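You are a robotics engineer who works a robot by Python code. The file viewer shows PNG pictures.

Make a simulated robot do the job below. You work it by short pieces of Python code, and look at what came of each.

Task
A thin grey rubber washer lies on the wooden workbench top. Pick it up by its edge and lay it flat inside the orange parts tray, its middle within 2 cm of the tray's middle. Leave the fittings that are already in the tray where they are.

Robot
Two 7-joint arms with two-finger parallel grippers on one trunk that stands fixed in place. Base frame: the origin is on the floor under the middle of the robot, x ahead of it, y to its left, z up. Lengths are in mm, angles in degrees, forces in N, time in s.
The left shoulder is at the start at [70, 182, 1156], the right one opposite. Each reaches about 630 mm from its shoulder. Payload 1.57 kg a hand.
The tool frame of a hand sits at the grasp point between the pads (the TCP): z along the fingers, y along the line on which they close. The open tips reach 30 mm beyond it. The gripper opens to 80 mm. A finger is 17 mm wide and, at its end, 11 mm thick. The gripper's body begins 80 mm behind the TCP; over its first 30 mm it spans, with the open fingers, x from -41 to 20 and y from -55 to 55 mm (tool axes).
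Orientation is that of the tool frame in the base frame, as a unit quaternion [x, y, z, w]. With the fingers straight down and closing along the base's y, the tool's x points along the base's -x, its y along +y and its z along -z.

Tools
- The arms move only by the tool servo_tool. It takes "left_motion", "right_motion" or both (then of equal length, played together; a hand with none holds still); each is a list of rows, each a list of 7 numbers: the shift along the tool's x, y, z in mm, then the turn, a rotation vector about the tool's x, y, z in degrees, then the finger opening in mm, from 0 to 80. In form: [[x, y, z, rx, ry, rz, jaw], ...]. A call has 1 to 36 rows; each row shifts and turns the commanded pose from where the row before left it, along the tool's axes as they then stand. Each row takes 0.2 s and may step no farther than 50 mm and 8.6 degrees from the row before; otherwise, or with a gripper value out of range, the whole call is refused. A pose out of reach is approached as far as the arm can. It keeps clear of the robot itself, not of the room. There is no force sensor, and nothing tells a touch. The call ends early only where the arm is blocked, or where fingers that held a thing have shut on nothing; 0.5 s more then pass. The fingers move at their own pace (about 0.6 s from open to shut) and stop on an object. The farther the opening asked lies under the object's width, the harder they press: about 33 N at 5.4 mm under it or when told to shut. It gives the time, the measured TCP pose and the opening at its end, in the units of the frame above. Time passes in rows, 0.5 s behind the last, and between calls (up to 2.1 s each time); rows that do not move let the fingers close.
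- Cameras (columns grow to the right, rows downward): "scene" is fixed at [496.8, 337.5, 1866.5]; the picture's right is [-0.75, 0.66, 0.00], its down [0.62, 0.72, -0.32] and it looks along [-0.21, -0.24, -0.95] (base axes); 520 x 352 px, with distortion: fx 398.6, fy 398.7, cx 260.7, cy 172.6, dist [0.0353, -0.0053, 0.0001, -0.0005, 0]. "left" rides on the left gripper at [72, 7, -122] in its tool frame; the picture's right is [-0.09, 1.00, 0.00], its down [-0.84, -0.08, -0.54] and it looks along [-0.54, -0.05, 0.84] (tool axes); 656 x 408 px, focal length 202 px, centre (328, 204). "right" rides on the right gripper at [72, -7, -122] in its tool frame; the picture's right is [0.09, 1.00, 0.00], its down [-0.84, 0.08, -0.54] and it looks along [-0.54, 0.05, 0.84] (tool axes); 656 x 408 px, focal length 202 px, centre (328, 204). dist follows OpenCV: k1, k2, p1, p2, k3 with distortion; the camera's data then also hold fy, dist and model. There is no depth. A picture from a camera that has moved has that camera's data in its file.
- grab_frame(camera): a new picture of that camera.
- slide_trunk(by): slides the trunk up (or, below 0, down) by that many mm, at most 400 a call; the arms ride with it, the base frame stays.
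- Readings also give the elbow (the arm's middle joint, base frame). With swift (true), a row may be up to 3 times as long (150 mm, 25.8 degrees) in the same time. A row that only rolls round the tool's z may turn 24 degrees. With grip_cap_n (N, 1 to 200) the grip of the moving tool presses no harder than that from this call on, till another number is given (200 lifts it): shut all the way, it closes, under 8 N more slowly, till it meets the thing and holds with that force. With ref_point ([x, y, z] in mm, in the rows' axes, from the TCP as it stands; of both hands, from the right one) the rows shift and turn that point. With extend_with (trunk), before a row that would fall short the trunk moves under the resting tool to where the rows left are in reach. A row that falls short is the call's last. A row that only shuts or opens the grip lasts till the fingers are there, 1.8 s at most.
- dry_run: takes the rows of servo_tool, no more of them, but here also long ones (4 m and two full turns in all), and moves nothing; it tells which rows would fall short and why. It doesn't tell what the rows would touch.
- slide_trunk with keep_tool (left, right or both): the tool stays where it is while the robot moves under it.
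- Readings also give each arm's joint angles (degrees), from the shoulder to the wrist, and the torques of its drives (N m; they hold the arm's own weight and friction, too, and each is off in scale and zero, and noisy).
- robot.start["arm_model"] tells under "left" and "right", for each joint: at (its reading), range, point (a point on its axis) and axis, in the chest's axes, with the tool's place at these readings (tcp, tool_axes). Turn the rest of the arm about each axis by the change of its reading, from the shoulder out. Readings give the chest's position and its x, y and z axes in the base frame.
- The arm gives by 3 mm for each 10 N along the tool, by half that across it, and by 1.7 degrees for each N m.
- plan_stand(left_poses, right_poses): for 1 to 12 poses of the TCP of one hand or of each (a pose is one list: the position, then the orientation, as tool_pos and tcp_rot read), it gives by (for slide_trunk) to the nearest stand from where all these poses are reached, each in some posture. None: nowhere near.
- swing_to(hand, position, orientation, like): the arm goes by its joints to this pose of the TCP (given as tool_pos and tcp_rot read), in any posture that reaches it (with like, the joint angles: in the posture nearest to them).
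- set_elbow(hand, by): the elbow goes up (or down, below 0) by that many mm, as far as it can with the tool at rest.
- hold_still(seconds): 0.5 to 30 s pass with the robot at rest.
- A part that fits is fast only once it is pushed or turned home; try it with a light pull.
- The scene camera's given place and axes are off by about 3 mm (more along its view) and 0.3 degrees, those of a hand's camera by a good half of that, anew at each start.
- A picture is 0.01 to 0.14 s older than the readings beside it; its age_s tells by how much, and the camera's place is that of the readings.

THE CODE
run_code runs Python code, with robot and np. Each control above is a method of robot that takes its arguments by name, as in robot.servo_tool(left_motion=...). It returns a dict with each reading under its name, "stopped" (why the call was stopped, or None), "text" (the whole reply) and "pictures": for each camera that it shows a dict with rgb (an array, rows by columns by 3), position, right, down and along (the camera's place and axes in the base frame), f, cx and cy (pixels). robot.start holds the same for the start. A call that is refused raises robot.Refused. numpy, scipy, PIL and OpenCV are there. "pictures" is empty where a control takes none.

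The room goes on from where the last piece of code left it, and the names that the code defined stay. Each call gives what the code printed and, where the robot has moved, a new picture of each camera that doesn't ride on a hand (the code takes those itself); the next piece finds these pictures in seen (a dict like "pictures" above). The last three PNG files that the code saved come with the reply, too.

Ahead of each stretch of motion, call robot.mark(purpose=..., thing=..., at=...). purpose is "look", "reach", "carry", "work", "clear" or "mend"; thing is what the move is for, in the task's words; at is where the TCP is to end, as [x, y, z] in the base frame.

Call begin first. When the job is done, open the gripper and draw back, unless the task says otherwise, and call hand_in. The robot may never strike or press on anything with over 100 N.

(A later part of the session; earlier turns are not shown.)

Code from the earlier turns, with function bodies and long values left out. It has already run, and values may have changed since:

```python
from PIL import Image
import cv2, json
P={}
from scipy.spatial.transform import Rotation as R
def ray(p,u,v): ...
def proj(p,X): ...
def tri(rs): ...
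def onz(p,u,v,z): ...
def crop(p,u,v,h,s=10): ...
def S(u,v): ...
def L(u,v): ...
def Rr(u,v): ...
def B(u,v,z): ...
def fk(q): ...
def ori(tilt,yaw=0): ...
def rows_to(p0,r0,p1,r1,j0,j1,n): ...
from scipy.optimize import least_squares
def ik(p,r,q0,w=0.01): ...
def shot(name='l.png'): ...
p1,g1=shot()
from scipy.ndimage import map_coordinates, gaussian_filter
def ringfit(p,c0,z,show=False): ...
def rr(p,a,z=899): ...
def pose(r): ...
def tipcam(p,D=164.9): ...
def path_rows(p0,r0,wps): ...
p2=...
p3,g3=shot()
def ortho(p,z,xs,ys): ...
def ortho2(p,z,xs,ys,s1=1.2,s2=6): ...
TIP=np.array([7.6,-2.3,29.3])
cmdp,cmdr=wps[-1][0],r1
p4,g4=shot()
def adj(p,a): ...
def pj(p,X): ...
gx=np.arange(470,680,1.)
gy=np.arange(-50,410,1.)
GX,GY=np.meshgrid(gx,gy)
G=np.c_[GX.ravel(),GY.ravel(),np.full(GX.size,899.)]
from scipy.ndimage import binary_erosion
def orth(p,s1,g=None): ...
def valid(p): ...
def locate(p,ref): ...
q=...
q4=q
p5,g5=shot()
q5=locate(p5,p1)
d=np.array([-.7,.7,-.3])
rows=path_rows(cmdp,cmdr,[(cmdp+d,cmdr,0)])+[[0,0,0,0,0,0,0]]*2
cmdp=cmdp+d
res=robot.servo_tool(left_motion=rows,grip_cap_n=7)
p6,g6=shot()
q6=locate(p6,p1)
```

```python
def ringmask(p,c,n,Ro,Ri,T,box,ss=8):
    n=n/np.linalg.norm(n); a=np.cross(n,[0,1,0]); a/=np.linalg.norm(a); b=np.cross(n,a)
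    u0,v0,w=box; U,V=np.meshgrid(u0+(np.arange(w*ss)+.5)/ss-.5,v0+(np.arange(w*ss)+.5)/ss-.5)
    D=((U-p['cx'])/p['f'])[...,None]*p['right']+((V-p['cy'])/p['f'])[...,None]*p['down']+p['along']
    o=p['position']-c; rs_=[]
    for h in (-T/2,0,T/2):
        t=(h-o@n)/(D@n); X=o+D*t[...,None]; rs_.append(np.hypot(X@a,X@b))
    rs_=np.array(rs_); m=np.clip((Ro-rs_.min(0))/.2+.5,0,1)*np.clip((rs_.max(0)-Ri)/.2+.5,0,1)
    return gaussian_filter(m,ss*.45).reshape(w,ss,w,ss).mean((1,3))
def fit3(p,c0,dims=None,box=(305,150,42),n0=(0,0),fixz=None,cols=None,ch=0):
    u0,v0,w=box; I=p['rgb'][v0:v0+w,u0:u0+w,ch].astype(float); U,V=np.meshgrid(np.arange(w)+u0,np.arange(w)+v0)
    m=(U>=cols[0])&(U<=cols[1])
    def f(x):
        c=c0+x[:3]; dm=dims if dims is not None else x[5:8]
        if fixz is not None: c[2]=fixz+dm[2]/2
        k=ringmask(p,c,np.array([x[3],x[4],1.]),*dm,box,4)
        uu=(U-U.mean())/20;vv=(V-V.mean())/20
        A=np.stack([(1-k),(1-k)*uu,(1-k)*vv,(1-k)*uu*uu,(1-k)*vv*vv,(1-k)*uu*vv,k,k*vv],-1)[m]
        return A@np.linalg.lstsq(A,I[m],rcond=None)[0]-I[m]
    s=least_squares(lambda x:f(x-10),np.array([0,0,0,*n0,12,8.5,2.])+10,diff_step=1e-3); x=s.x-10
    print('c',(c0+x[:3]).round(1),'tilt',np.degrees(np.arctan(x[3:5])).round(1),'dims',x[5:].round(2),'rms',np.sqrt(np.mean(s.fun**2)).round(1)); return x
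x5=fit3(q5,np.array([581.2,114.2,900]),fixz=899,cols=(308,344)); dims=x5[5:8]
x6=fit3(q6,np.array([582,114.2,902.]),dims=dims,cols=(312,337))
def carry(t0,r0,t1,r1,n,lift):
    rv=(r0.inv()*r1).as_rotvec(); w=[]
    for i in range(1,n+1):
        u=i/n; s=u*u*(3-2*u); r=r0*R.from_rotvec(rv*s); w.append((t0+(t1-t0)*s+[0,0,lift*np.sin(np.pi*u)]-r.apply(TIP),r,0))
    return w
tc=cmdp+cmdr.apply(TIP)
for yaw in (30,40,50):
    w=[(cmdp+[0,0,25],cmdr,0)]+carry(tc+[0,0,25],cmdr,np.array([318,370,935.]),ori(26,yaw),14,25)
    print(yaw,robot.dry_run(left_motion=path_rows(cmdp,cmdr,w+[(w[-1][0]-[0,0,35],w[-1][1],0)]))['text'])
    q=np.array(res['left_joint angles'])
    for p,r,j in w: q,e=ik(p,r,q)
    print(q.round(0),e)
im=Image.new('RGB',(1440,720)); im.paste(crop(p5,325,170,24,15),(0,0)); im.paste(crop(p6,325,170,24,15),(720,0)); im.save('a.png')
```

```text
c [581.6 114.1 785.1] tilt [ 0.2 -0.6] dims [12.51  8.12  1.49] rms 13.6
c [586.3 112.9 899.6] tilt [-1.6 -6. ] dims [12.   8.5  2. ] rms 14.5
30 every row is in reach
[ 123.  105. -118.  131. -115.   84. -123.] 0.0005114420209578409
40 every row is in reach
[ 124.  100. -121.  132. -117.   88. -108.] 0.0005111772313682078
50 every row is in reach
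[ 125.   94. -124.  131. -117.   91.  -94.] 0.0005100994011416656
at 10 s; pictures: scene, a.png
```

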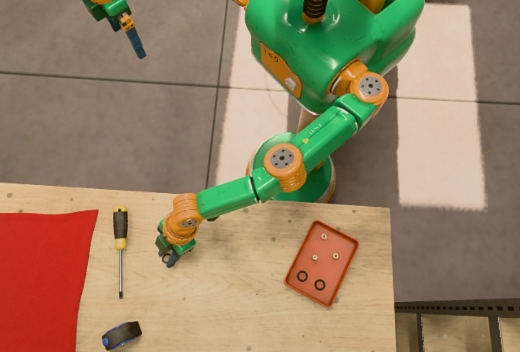

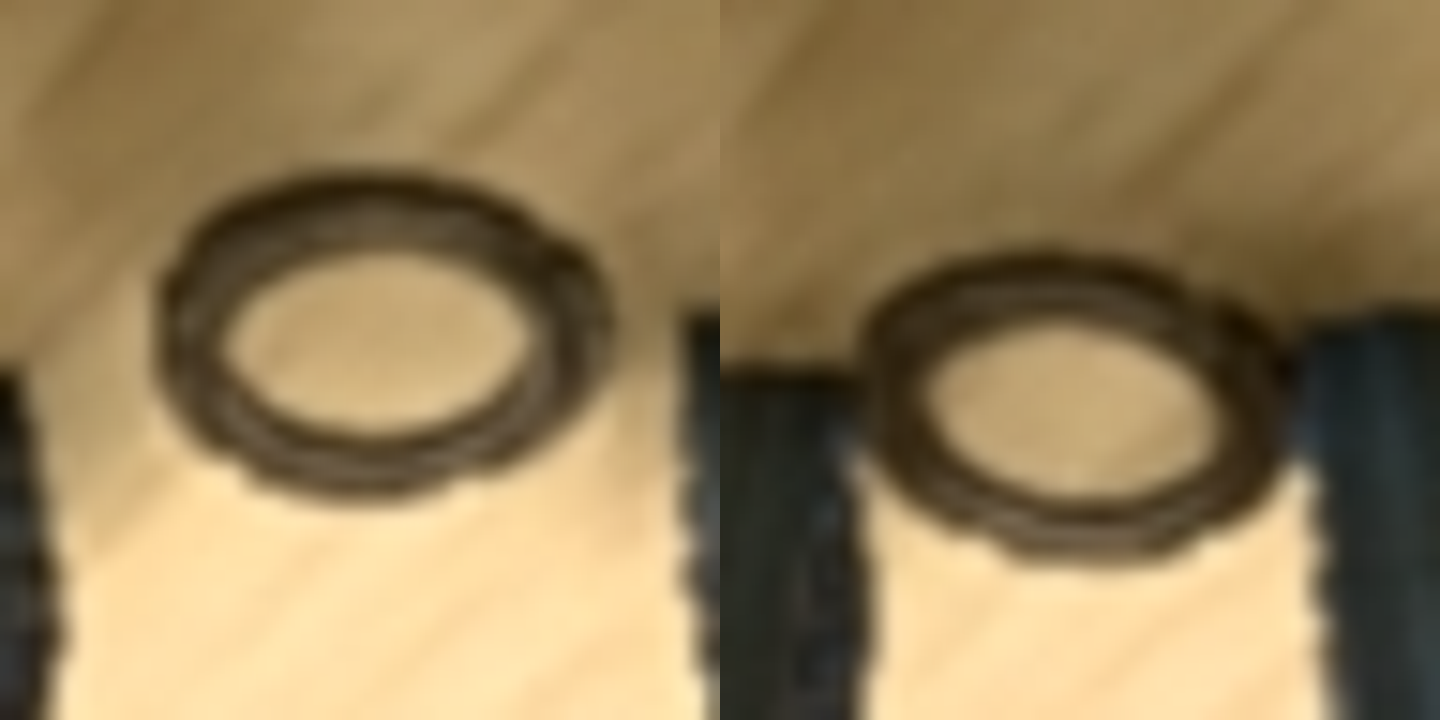

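```python
rp=ori(26,48); tplace=np.array([318,369,903.])
robot.mark(purpose='carry',thing='grey rubber washer',at=(tplace-rp.apply(TIP)).round(1).tolist())
w=[(cmdp+np.array(d),cmdr,0) for d in ([0,0,3],[0,0,8],[-1,1,15],[-3,3,22])]
res=robot.servo_tool(left_motion=path_rows(cmdp,cmdr,w)); cmdp=w[-1][0]; print(cmdp,res['stopped']); print(res['text'][:300])
p7,g7=shot(); q7=locate(p7,p1); print(tipcam(q7))
im=Image.new('RGB',(1440,720)); im.paste(crop(p6,325,170,24,15),(0,0)); im.paste(crop(p7,325,170,24,15),(720,0)); im.save('a.png')
```

```text
[572.01517406 121.51156705 950.66628627] None
time_s: 11.2
left_tool_pos: [570.8, 121.7, 952.1]
left_tcp_rot: [0.024, 0.974, -0.005, 0.227]
left_opening: 22.9
left_joint angles: [94.5, 11.0, -109.6, 41.5, -86.0, 57.7, -149.7]
left_joint torques: [8.02, -0.5, 2.32, -1.01, -0.11, -0.17, -0.02]
left_elbow: [284.9, 203.2, 1167.1]
right_tool_pos: [3
corr 0.95 [ 0.32 -0.55  0.12 -0.19 -0.02 -0.04] 47589
[576.55413799 118.94367137 920.77557408]
at 11 s; pictures: scene, l.png, a.png
```

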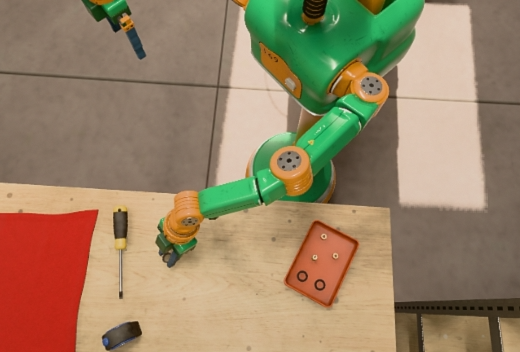

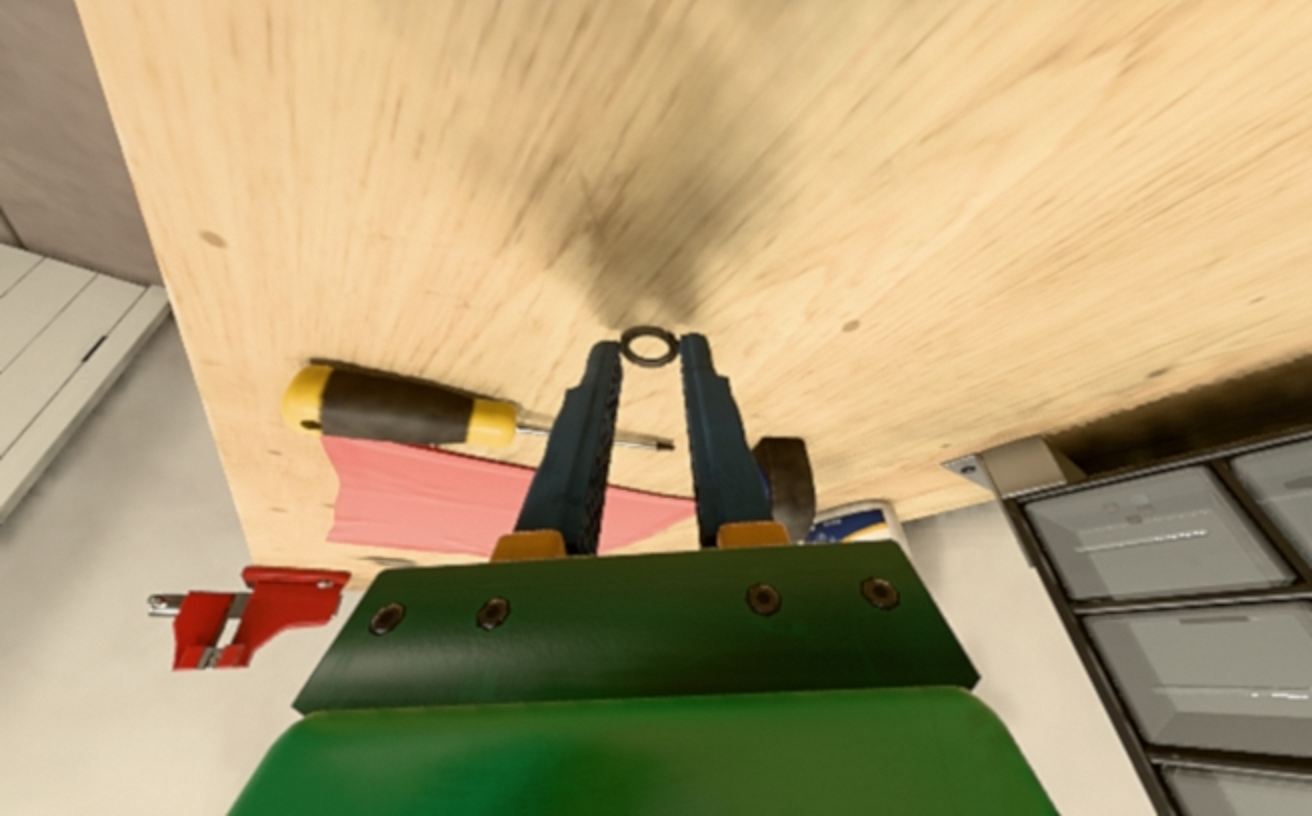

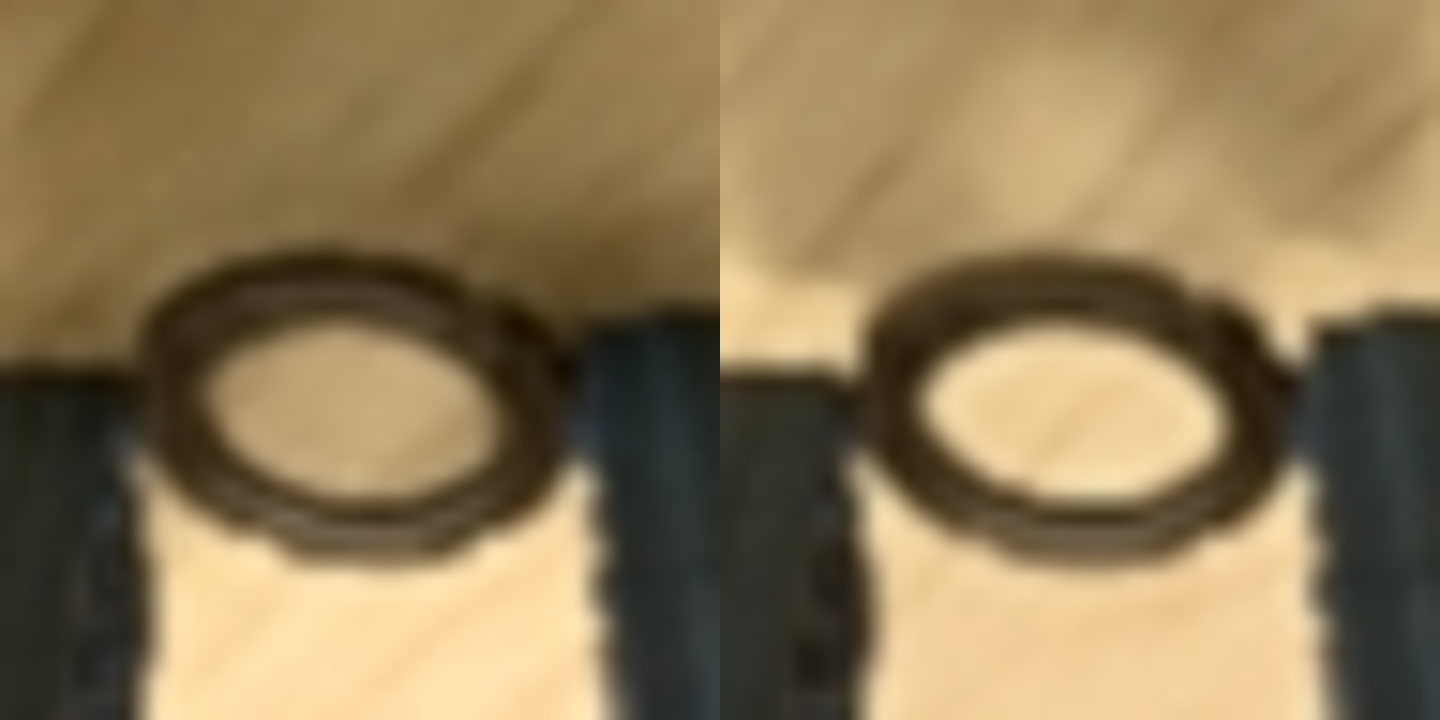

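```python
tc=cmdp+cmdr.apply(TIP)
w=carry(tc,cmdr,np.array([315,366,930.]),rp,15,32)
rows=path_rows(cmdp,cmdr,w); print(robot.dry_run(left_motion=rows)['text'])
res=robot.servo_tool(left_motion=rows); cmdp,cmdr=w[-1][:2]; print(cmdp,cmdr.as_quat(),res['stopped']); print(res['text'])
p8,g8=shot(); print(tipcam(p8))
crop(p8,326,150,110,5).save('a.png')
```

```text
every row is in reach
[309.26699025 363.07014369 959.66628627] [-0.39631201  0.89013135  0.09149584  0.20550301] None
time_s: 15.2
left_tool_pos: [308.3, 362.1, 958.1]
left_tcp_rot: [-0.394, 0.891, 0.091, 0.205]
left_opening: 22.9
left_joint angles: [122.0, 96.0, -122.4, 133.5, -118.6, 90.0, -94.2]
left_joint torques: [2.43, -2.26, 3.13, 0.02, -0.46, -0.01, 0.03]
left_elbow: [72.7, 400.0, 1145.3]
right_tool_pos: [346.4, -252.1, 1154.4]
right_tcp_rot: [0.001, 1.0, 0.0, -0.001]
right_opening: 79.9
right_joint angles: [138.9, 48.2, -108.5, 79.2, -61.6, 114.3, -148.0]
right_joint torques: [5.01, -2.02, 2.18, -1.29, -0.02, 0.06, -0.01]
right_elbow: [181.0, -332.5, 1270.9]
left joints allow a turn about the tool's z of: [70.0, -270.0]
trunk travel left (down, up): [-793.0, 147.0]
chest position: [1.6, 0.6, 1156.3]
chest axes: [[1.0, 0.0, -0.0018], [0.0, 1.0, -0.0005], [0.0018, 0.0005, 1.0]]
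[314.05160222 366.01805043 928.80499666]
at 15 s; pictures: scene, l.png, a.png
```

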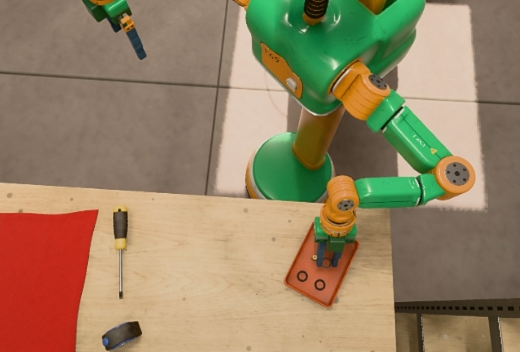

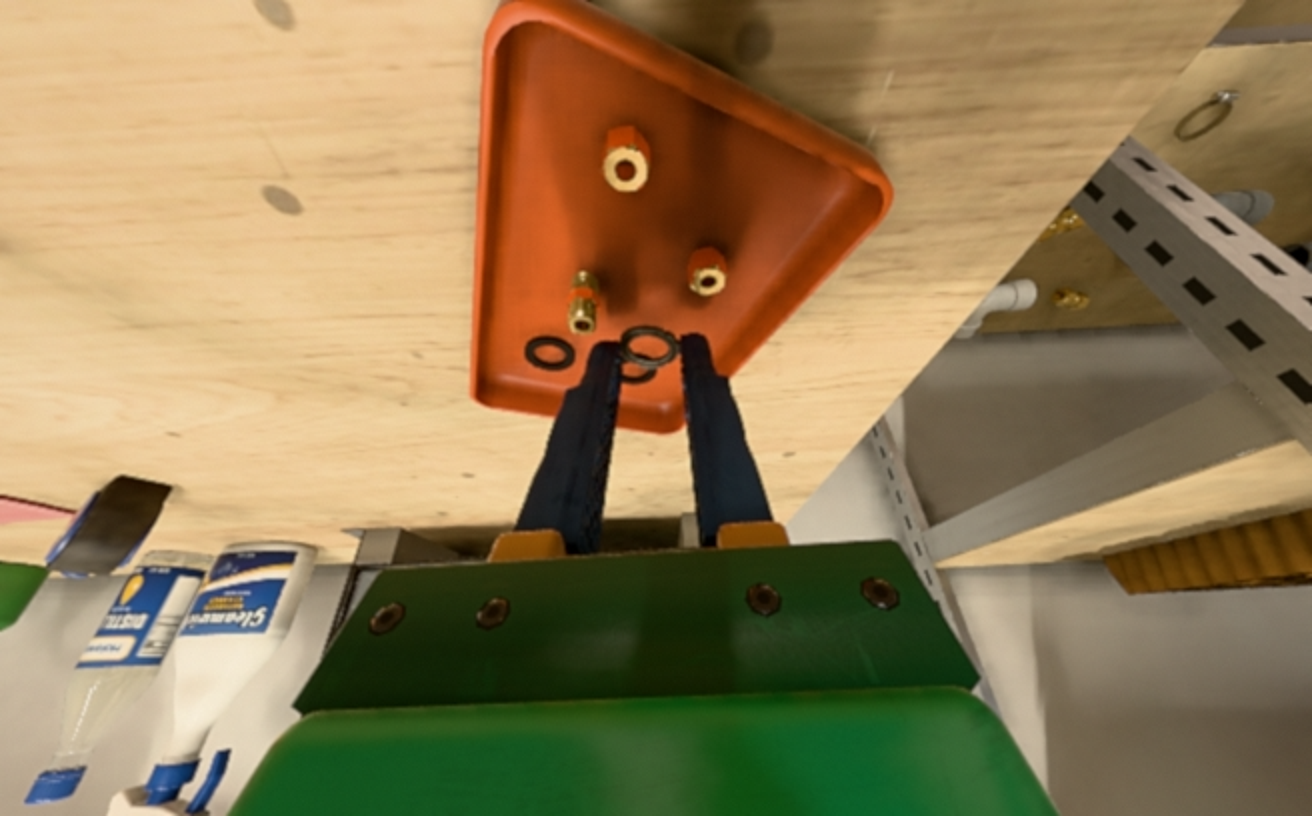

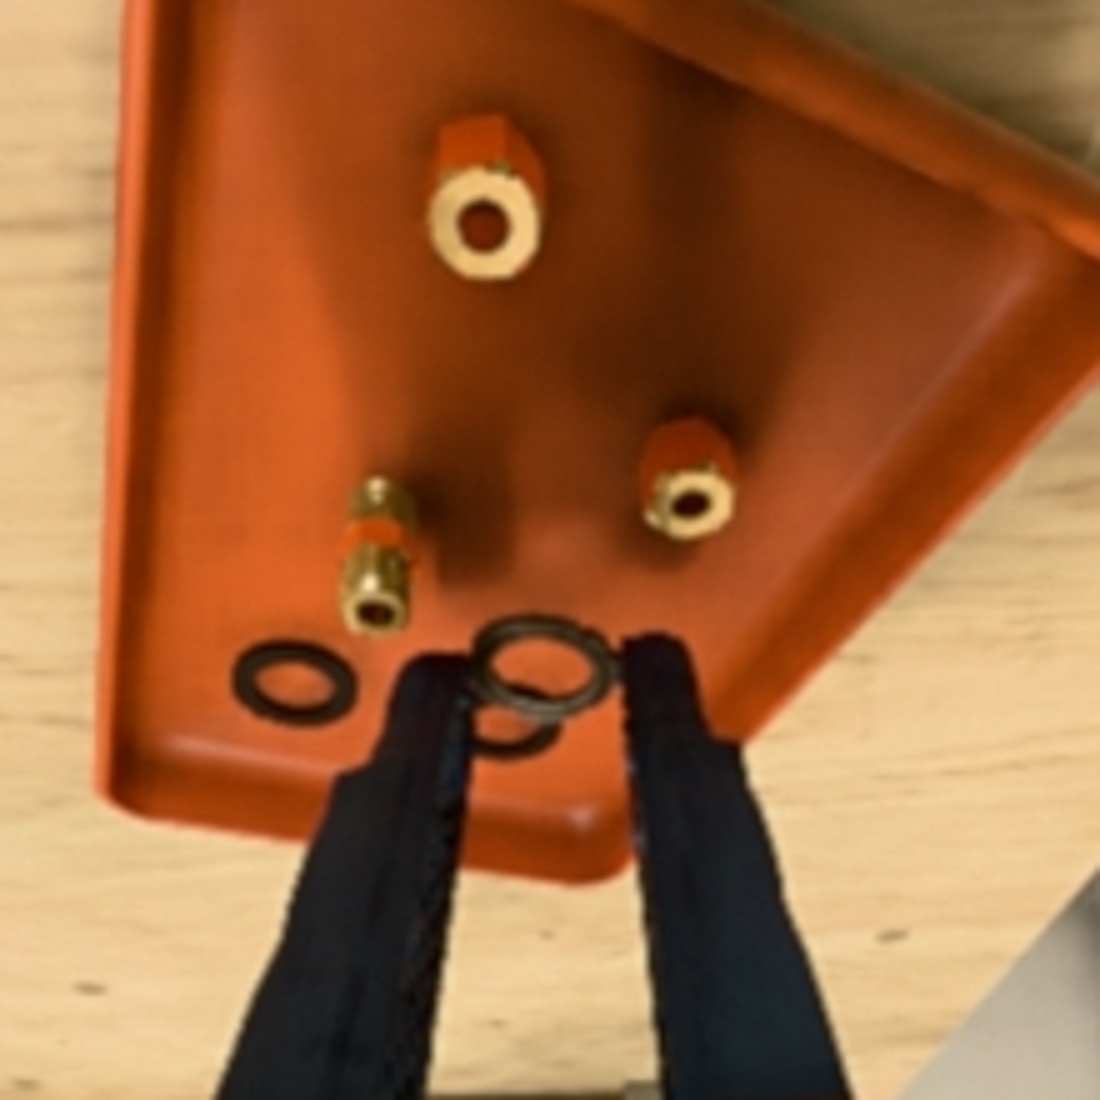

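```python
def blob(p,u,v,h):
    g=p['rgb'].astype(float)[...,0]; u0,v0=int(round(u)),int(round(v)); w=g[v0-h:v0+h+1,u0-h:u0+h+1]
    bg=np.median(np.r_[w[0],w[-1],w[:,0],w[:,-1]]); k=np.clip(bg-w-.35*(bg-w.min()),0,None); V,U=np.mgrid[-h:h+1,-h:h+1]
    return u0+(k*U).sum()/k.sum(),v0+(k*V).sum()/k.sum()
sc=P['scene']
pairs=[((821/3,718/3),(282/2,199/2,14)),((1009/3,900/3),None),((1015/3,685/3),None)]
pairs=[(blob(sc,273.3,239,4),blob(p8,141,99.5,14)),(blob(sc,289,220.7,3),(136.8,4.8)),((266+650/9-.5,208+190/9-.5),(376.5,20.5)),(blob(sc,248.5,347.5,3),blob(p8,136,212,3))][:3]
Xs=[onz(p8,*b,899) for a,b in pairs]; us=[a for a,b in pairs]
for a,b in [((153,198.7),(122.5,98,8)),((183.7,299),(364,161.5,6)),((248.5,347.7),(527.5,124.5,10))]:
    us.append(blob(sc,*a,3)); Xs.append(onz(p1,*blob(p1,*b),899))
for u,X in zip(us,Xs): print(X.round(1),(X-onz(sc,*u,899)).round(1))
s=least_squares(lambda a:np.r_[(proj(adj(sc,a),Xs)-np.array(us)).ravel()/.4,a[:3]/4,a[3:]/.35],np.zeros(6)); print(s.x.round(2),s.fun.round(1)); SA=s.x; sc2=adj(sc,SA)
def Sb(u,v): return ray(sc2,266+(u+.5)/9-.5,208+(v+.5)/9-.5)
def H(u,v): return ray(p8,216+(u+.5)/5-.5,40+(v+.5)/5-.5)
FT={}
for n,a,b in [('n1',(521,256),(485,224)),('n2',(626,431),(690,503)),('n3',(440,443),(374,611)),('o1',(327,614),(295,683))]:
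    FT[n]=tri([Sb(*a),H(*b)]); print(n,FT[n])
o,d=Sb(485,692); print('o2',o+d*(903-o[2])/d[2])
def orthoRGB(p,z,c=(317,361),h=110,k=3):
    xs=c[0]+np.arange(-h*k,h*k)/k; ys=c[1]+np.arange(-h*k,h*k)/k; X,Y=np.meshgrid(xs,ys); uv=proj(p,np.c_[X.ravel(),Y.ravel(),np.full(X.size,z)]).astype(np.float32)
    return cv2.remap(p['rgb'],uv[:,0].reshape(X.shape),uv[:,1].reshape(X.shape),cv2.INTER_CUBIC)
Image.fromarray(np.hstack([orthoRGB(sc2,916),orthoRGB(p8,916)])).save('a.png')
Image.fromarray(np.hstack([orthoRGB(sc2,902),orthoRGB(p8,902)])).save('b.png')
crop(seen['scene'],321,258,45,10).save('c.png')
```

```text
[368.3 245.7 899. ] [-5.2  3.2  0. ]
[309.6 238.9 899. ] [-5.1  3.9  0. ]
[233.3 331.6 899. ] [-5.3  4.3  0. ]
[523.  -27.2 899. ] [-10.9   3.3   0. ]
[610.4 212.2 899. ] [-9.8  2.9  0. ]
[566.4 389.8 899. ] [-9.6  3.5  0. ]
[-3.93  2.23 -6.52  0.02  0.21 -0.27] [-1.9  0.9 -1.5  1.1 -0.2  0.9  0.2 -2.2  0.7 -0.6  2.7  0.  -1.   0.6 -1.6  0.1  0.6 -0.8]
n1 (array([274.9, 321.5, 915.9]), [0.0, 0.0])
n2 (array([286.2, 371.7, 915.9]), [0.1, 0.1])
n3 (array([326.7, 342. , 927.5]), [0.2, 0.2])
o1 (array([374.6, 354. , 905.4]), [0.3, 0.3])
o2 [357.02809511 395.06958335 903.        ]
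at 15 s; pictures: a.png, b.png, c.png
```

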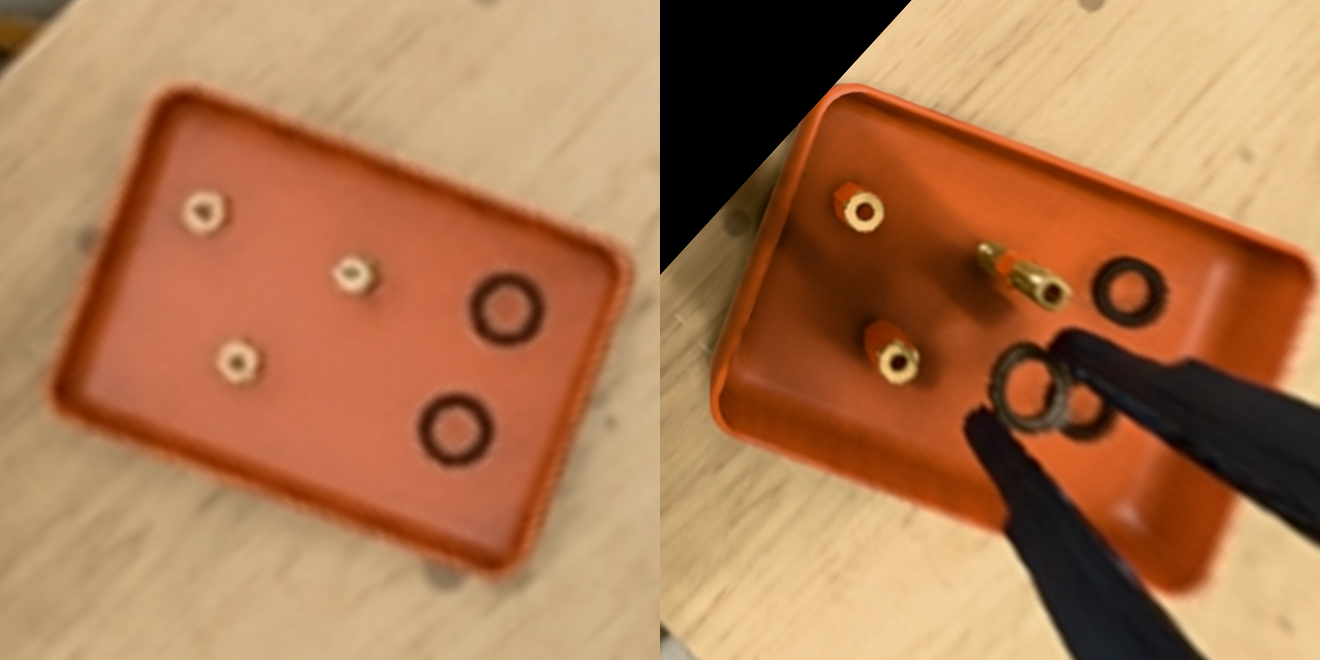

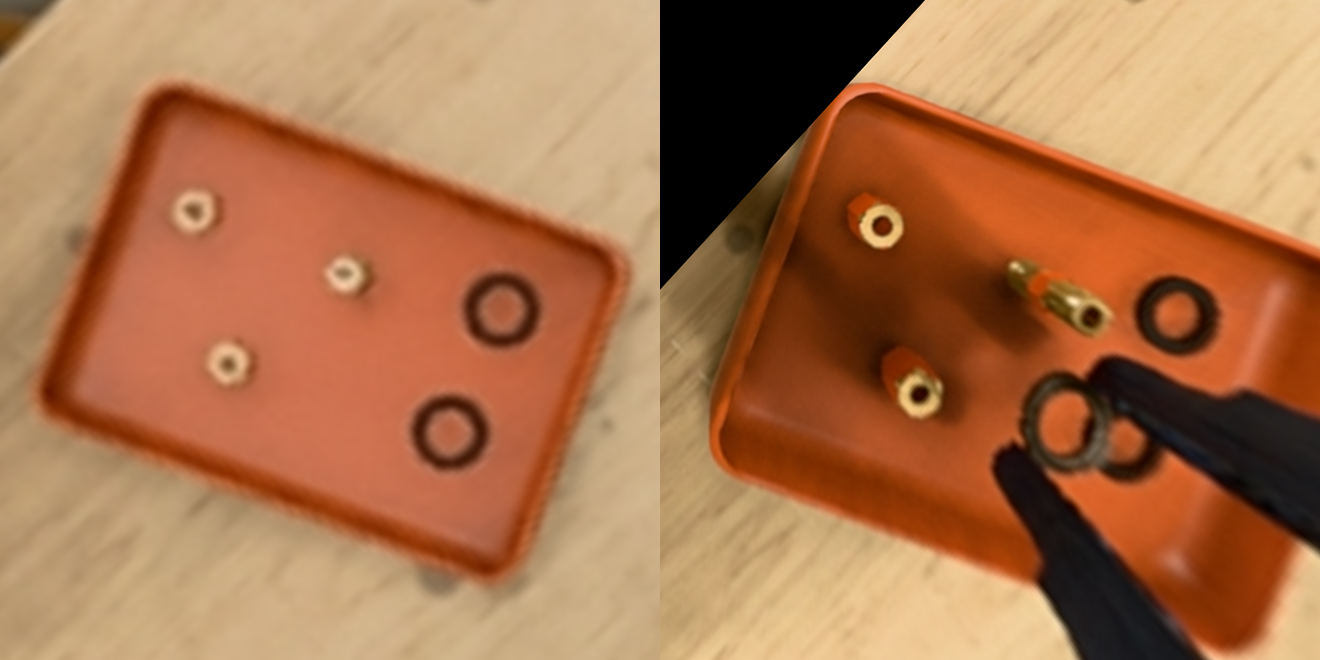

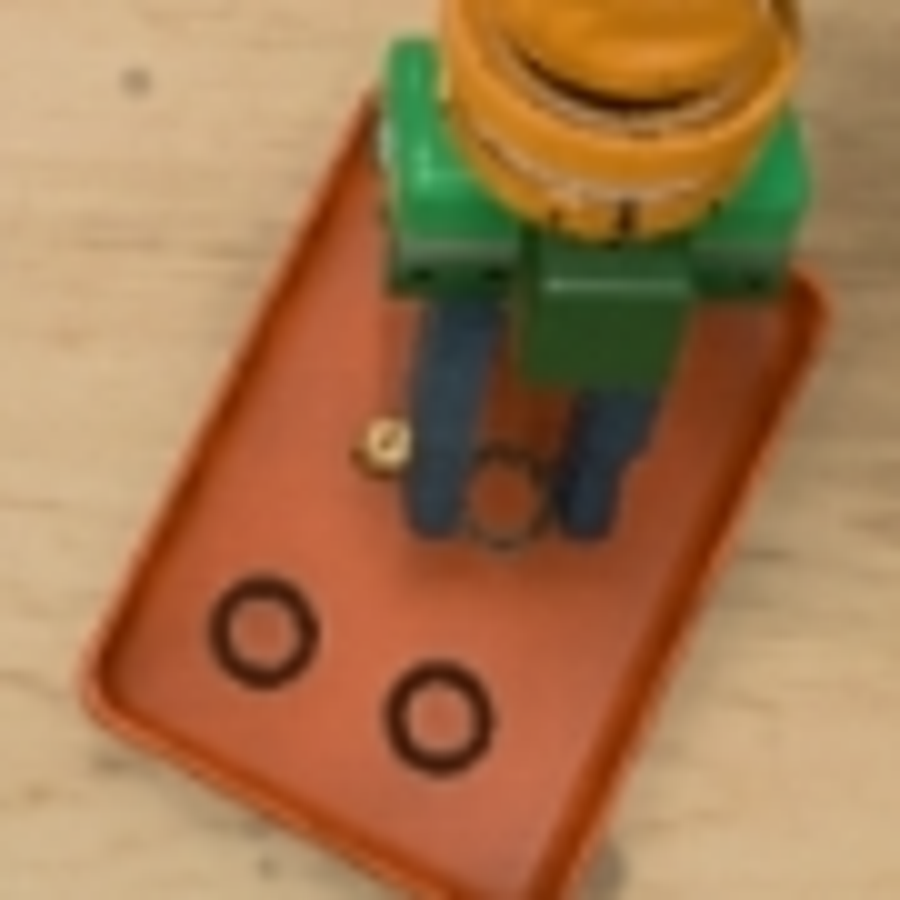

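```python
TC=np.array([322,360.2]); obs=[((274.9,321.5),8.7,917),((286.2,371.7),8.7,917),((326.7,342),7.5,929),((374.6,354),13.5,906),((357.5,395),13.5,906)]
pts=[]
for z in np.arange(0,50,2.):
    th=11+ (z/25*2) if z<24 else 17
    for x in np.linspace(-9,9,7):
        for y in np.linspace(12,15+th,8): pts+= [[x-8.5,y,-z],[x-8.5,-y,-z]]
pts=np.array(pts)
def clear(wc,yaw):
    r=ori(26,yaw); f=np.array([np.cos(np.radians(yaw)),np.sin(np.radians(yaw))]); X=r.apply(pts)+np.r_[wc-4*f,902]
    out=[]
    for c,rad,top in obs:
        dh=np.hypot(X[:,0]-c[0],X[:,1]-c[1])-rad; dv=np.clip(X[:,2]-top,0,None)
        out.append(min(np.where(dv>0,np.hypot(np.clip(dh,0,None),dv),dh).min(),np.linalg.norm(wc-c)-rad-12.5))
    return np.array(out)
for lim in (8,10,12):
  for yaw in (48,56,64,72,80):
    best=max(((clear(TC+lim*np.array([np.cos(a),np.sin(a)]),yaw).min(),a) for a in np.radians(np.arange(0,180,5))))
    wc=TC+lim*np.array([np.cos(best[1]),np.sin(best[1])]); print(lim,yaw,wc.round(1),clear(wc,yaw).round(1))
o,d=ray(adj(seen['scene'],SA),276+50.5-.5,213+49.7-.5); print('held washer',o+d*(930-o[2])/d[2], tri([(o,d),H(541,667)]))
```

```text
8 48 [330.  360.2] [40.5  6.5 -5.2  5.5 18.4]
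8 56 [330.  360.2] [38.   6.7 -2.9  4.8 18.4]
8 64 [330.  360.9] [35.   7.8 -0.8  4.8 17.8]
8 72 [329.5 362.9] [32.7  8.1  1.1  6.2 14.4]
8 80 [328.1 365.3] [30.7  6.7  3.4  7.9  9.8]
10 48 [332.  360.2] [41.7  7.2 -3.7  4.2 17.1]
10 56 [332.  360.2] [39.   7.4 -1.3  3.4 17.1]
10 64 [331.8 361.9] [36.6  8.2  0.6  3.4 15.8]
10 72 [331.1 364.4] [34.6  9.   2.8  5.1 12.6]
10 80 [329.1 367.3] [32.7  7.3  4.8  7.3  7.9]
12 48 [334.  360.2] [42.9  8.3 -2.2  3.3 16. ]
12 56 [334.  361.2] [40.8  8.1  0.1  2.4 15.2]
12 64 [333.3 364.3] [39.1  8.   2.2  2.6 13.1]
12 72 [332.4 366.2] [36.5  8.9  4.5  4.3 10.6]
12 80 [330.5 368.7] [34.4  8.3  6.6  6.1  6.5]
held washer [315.60021805 368.36380035 930.        ] (array([316.3, 367.8, 931.4]), [0.6, 0.6])
at 15 s; pictures: none, as the robot has not moved
```

```python
for lim in (8,10,12):
  for yaw in (85,90,100,110,120,130,-20,-40):
    best=max(((clear(TC+lim*np.array([np.cos(a),np.sin(a)]),yaw).min(),a) for a in np.radians(np.arange(0,180,5))))
    wc=TC+lim*np.array([np.cos(best[1]),np.sin(best[1])]); print(lim,yaw,wc.round(1),clear(wc,yaw).round(1))
tc=cmdp+cmdr.apply(TIP)
for yaw in (85,95,105):
    w=carry(tc,cmdr,np.array([328,365,930.]),ori(26,yaw),10,2)
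    print(yaw,robot.dry_run(left_motion=path_rows(cmdp,cmdr,w+[(w[-1][0]-[0,0,30],w[-1][1],0),(w[-1][0]+[0,0,80],w[-1][1],0)]))['text'])
    q=np.array(res['left_joint angles'])
    for p,r,j in w: q,e=ik(p,r,q)
    print(q.round(0),e)
```

```text
8 85 [327.1 366.3] [29.3  5.7  4.3  8.5  7.1]
8 90 [326.6 366.8] [27.8  4.9  4.8  8.8  5.2]
8 100 [326.  367.1] [25.8  3.4  3.4 10.2  3.6]
8 110 [324.7 367.7] [24.8  1.6  1.3 13.5  2.9]
8 120 [314.  360.9] [14.4  2.9  2.8 21.9 15.3]
8 130 [314.1 361.6] [17.8  5.3  3.1 24.8 14.9]
8 -20 [314.5 362.9] [14.7  8.4 -0.6 34.5 12.9]
8 -40 [314.7 363.6] [20.   5.9  4.2 27.4 12.5]
10 85 [328.4 367.9] [31.1  6.8  5.9  7.5  5.7]
10 90 [329.1 367.3] [29.6  7.4  4.6  6.6  4.5]
10 100 [325.4 369.6] [27.2  2.9  5.  11.7  2.5]
10 110 [325.4 369.6] [26.5  2.1  2.  14.   1.4]
10 120 [312.  361.1] [12.9  1.7  3.2 23.4 16.9]
10 130 [312.  361.1] [15.9  4.4  4.1 25.9 16.8]
10 -20 [312.6 363.6] [14.2  6.4  1.4 36.5 14.3]
10 -40 [312.3 362.8] [18.5  4.9  5.3 29.  14.8]
12 85 [330.5 368.7] [32.8  8.7  6.2  5.7  5. ]
12 90 [330.5 368.7] [31.4  8.8  4.4  5.8  3.8]
12 100 [329.7 369.4] [29.8  7.2  2.2  8.2  2. ]
12 110 [324.1 372. ] [27.2  1.   4.2 16.3  1.1]
12 120 [324.1 372. ] [28.1  1.1  2.1 19.6  0.9]
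12 130 [310.  361.2] [14.4  2.9  5.5 27.3 18.2]
12 -20 [310.7 364.3] [13.7  4.4  3.4 38.5 15.7]
12 -40 [310.  361.2] [16.5  4.8  5.5 30.3 17.4]
85 every row is in reach
[ 117.   72. -123.  116. -107.   96.  -53.] 0.00050303389539751
95 every row is in reach
[ 115.   68. -122.  110. -103.   97.  -45.] 0.0005040324483893075
105 every row is in reach
[ 113.   64. -121.  104.  -99.   98.  -38.] 0.0005053373612546561
at 15 s; pictures: scene
```

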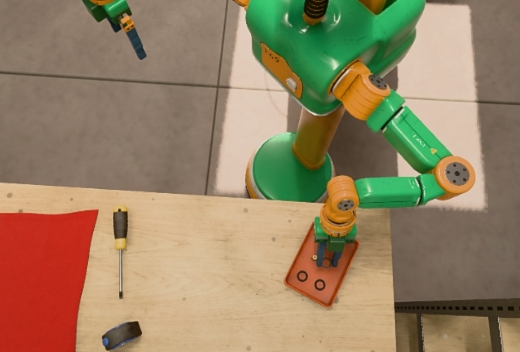

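```python
RT=np.array([8.5,0,30]); t0=cmdp+cmdr.apply(RT); r1=ori(26,84); dl=np.array([328.45,364.9,914.5])-tipcam(p8); rv=(cmdr.inv()*r1).as_rotvec(); w=[]
n=9
for i in range(1,n+1):
    u=min(i/7.5,1); s=u*u*(3-2*u); u2=np.clip((i-2)/(n-2),0,1); s2=u2*u2*(3-2*u2)
    r=cmdr*R.from_rotvec(rv*s); dd=dl*[s,s,s2]; w.append((t0+dd-r.apply(RT),r,0))
    X=r.apply(pts)+tipcam(p8)+dd
    print([round(float(np.hypot(np.clip(np.hypot(X[:,0]-c[0],X[:,1]-c[1])-rad,0,None),np.clip(X[:,2]-top,0,None)).min()),1) for c,rad,top in obs])
robot.mark(purpose='carry',thing='grey rubber washer',at=(w[-1][0]-[0,0,11]).round(1).tolist())
res=robot.servo_tool(left_motion=path_rows(cmdp,cmdr,w)); cmdp,cmdr=w[-1][:2]; print(cmdp,cmdr.as_quat(),res['stopped']); print(res['text'][:300])
p9,g9=shot(); print(tipcam(p9))
crop(p9,326,150,90,6).save('a.png')
s9=robot.grab_frame(camera='scene')['pictures']['scene']; crop(s9,321,258,45,10).save('c.png')
```

```text
[51.4, 12.6, 2.2, 34.2, 36.8]
[51.2, 12.2, 4.8, 32.5, 35.6]
[50.6, 11.2, 7.6, 29.3, 33.3]
[48.1, 9.3, 9.3, 25.0, 30.0]
[44.9, 7.5, 10.3, 20.6, 25.9]
[41.7, 7.2, 11.2, 16.8, 22.1]
[39.3, 8.0, 11.6, 13.9, 18.9]
[38.1, 8.0, 11.1, 12.3, 16.9]
[37.7, 7.9, 10.8, 11.7, 16.2]
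[326.77712782 360.56665745 945.36128961] [-0.65198083  0.72409807  0.15052164  0.16717121] None
time_s: 17.2
left_tool_pos: [327.3, 361.0, 946.5]
left_tcp_rot: [-0.652, 0.724, 0.153, 0.164]
left_opening: 22.9
left_joint angles: [113.0, 71.8, -122.4, 115.9, -108.8, 93.4, -52.4]
left_joint torques: [4.04, -1.37, 2.92, -0.03, -0.52, 0.12, 0.04]
left_elbow: [153.4, 382.9, 1180.6]
right_tool_pos: [
[328.90718518 365.75507382 914.84226567]
at 17 s; pictures: scene, l.png, a.png, c.png
```

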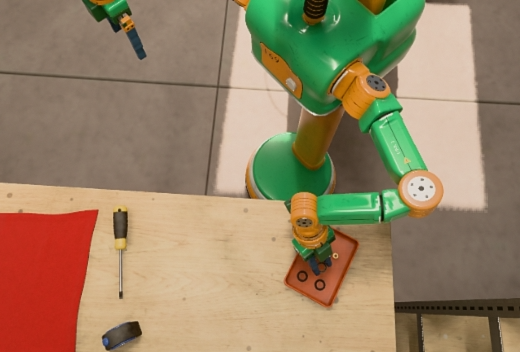

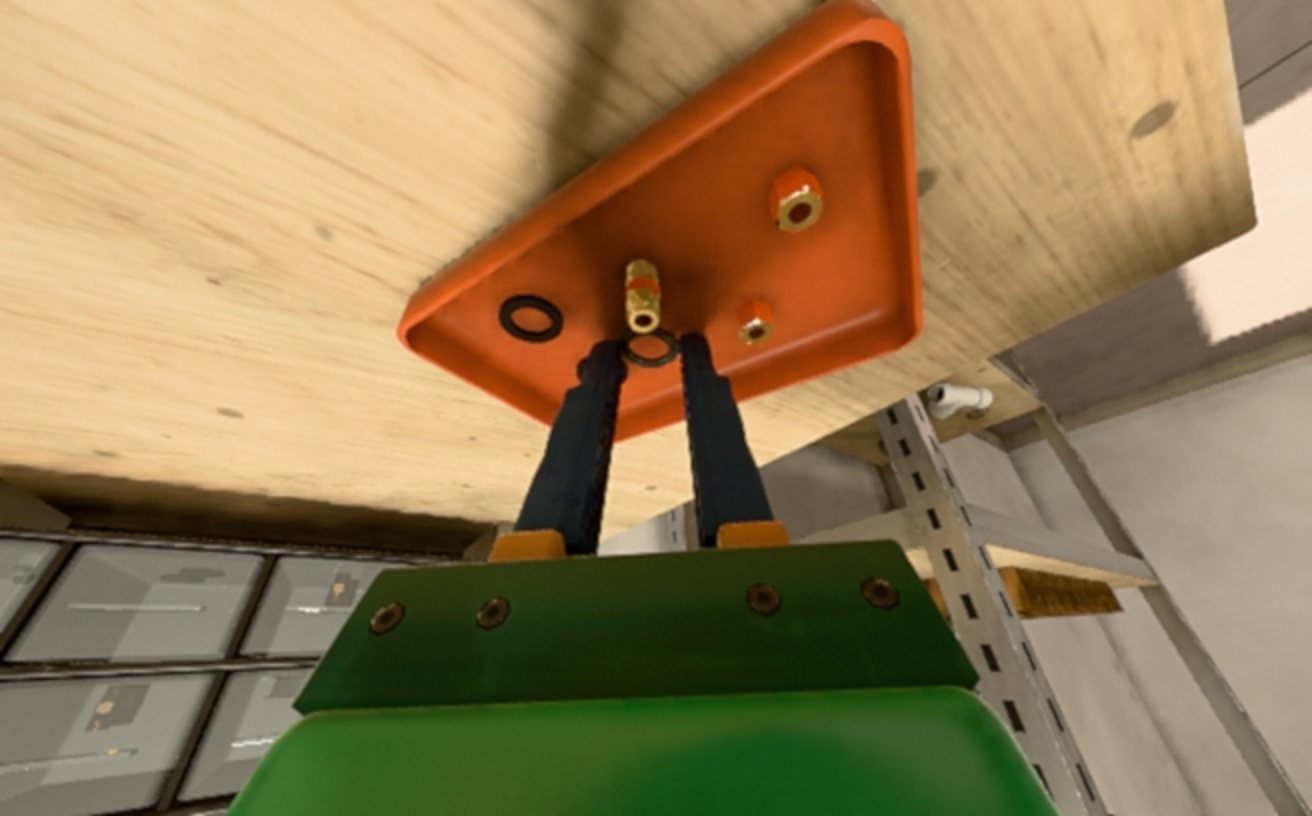

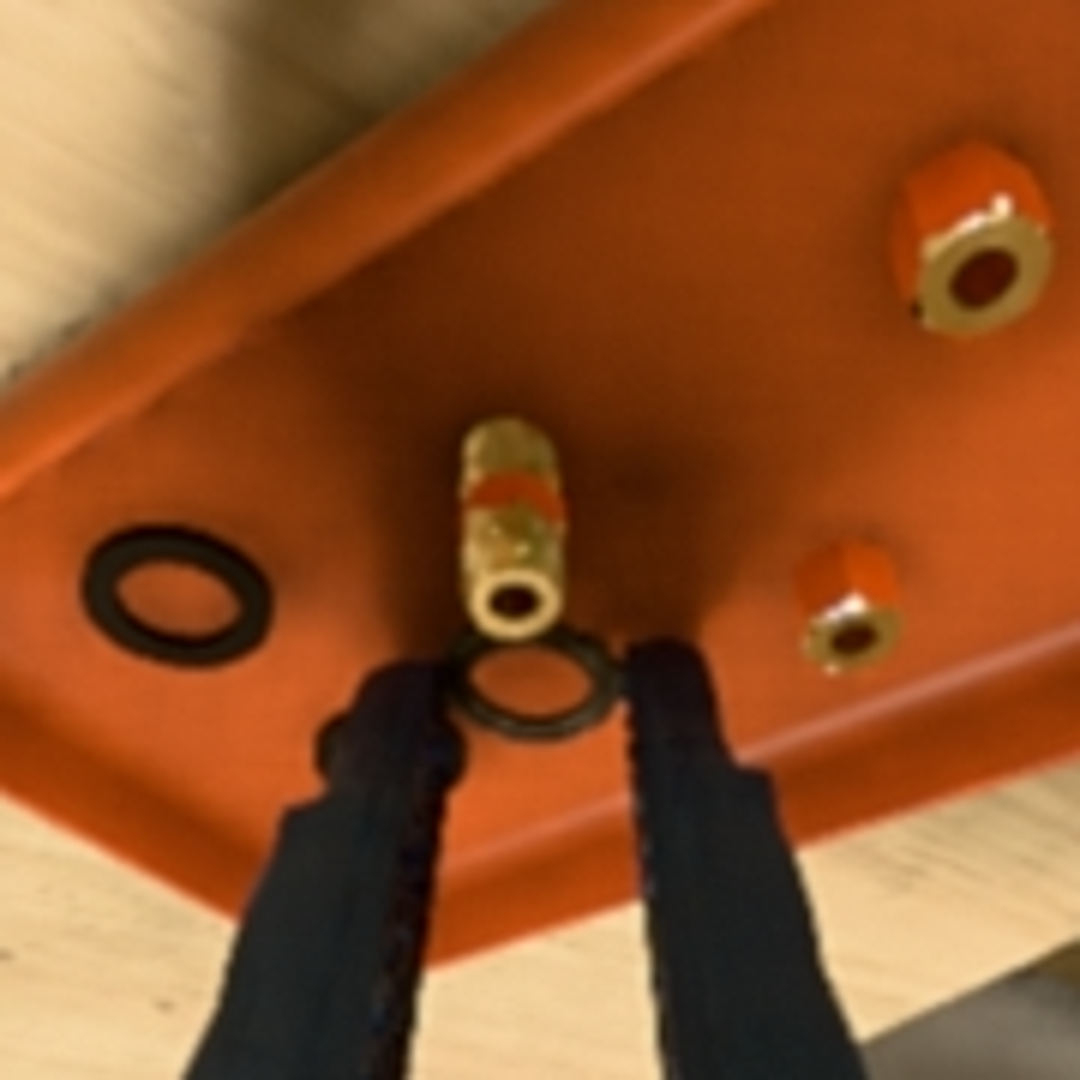

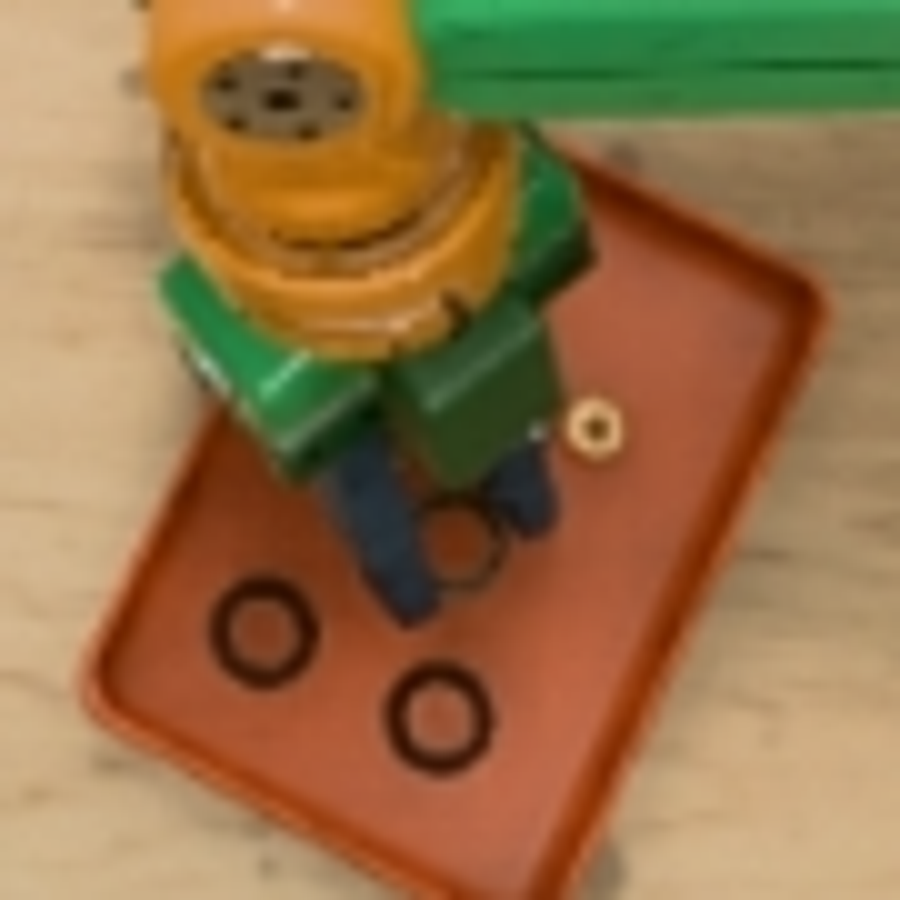

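```python
def H9(u,v): return ray(p9,236+(u+.5)/6-.5,60+(v+.5)/6-.5)
for n,a,b,c in [('n1',(521,256),(485,224),(983,277)),('n2',(626,431),(690,503),(853,636)),('n3',(440,443),(374,611),(513,601)),('o1',(327,614),(295,683),(178,597))]:
    print(n,tri([H(*b),H9(*c)]),tri([Sb(*a),H9(*c)]))
print('knot',tri([ray(sc2,*blob(sc,353.7,211,3)),ray(p9,576,59)]))
print('washer',tri([ray(sc2,276+45.6-.5,213+54.2-.5),H9(531,682)]))
# base of tall fitting: near edge
for (o,d) in (H9(506,416),H(382,476)):
    for z in (900,902,904):
        X=o+d*(z-o[2])/d[2]; print(z,np.linalg.norm(X[:2]-[326.7,342]).round(1),end='; ')
    print()
o,d=H9(461,460);o,d2=H9(557,460); t=(906-o[2])/d[2]; print('radius',np.linalg.norm(d*t-d2*t)/2)
```

```text
n1 (array([275.2, 321.9, 915.4]), [0.3, 0.3]) (array([275.4, 321.5, 916.6]), [0.3, 0.3])
n2 (array([286.7, 372.2, 915.2]), [0.1, 0.1]) (array([286.5, 371.8, 915.7]), [0.4, 0.4])
n3 (array([326.9, 342. , 927.7]), [0.4, 0.4]) (array([326.8, 342.2, 928.1]), [0.2, 0.2])
o1 (array([375.5, 354.2, 904.9]), [0.2, 0.2]) (array([374.9, 354. , 905.6]), [0.4, 0.4])
knot (array([172.4, 325.9, 899.3]), [0.4, 0.4])
washer (array([329.4, 368.4, 917.9]), [0.6, 0.6])
900 2.5; 902 4.0; 904 5.6; 
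900 3.0; 902 4.7; 904 6.4; 
radius 5.775222791484884
at 17 s; pictures: none, as the robot has not moved
```

```python
d=np.array([-.6,-.3,-11.6]); w=[(cmdp+d*s,cmdr,0) for s in (.35,.7,.92,1)]
res=robot.servo_tool(left_motion=path_rows(cmdp,cmdr,w)); cmdp=w[-1][0]; print(cmdp,res['stopped']); print(res['text'][:300])
p10,g10=shot(); print(tipcam(p10)); crop(p10,326,150,90,6).save('a.png')
```

```text
[326.17712782 360.26665745 933.76128961] None
time_s: 18.0
left_tool_pos: [325.5, 361.1, 934.0]
left_tcp_rot: [-0.651, 0.725, 0.152, 0.165]
left_opening: 22.9
left_joint angles: [111.0, 71.5, -123.2, 115.7, -110.3, 91.4, -51.4]
left_joint torques: [3.28, -0.69, 2.49, 0.09, -0.07, 0.06, 0.03]
left_elbow: [157.2, 386.3, 1174.5]
right_tool_pos: [3
[328.9599191  367.44600914 904.27686195]
at 18 s; pictures: scene, l.png, a.png
```

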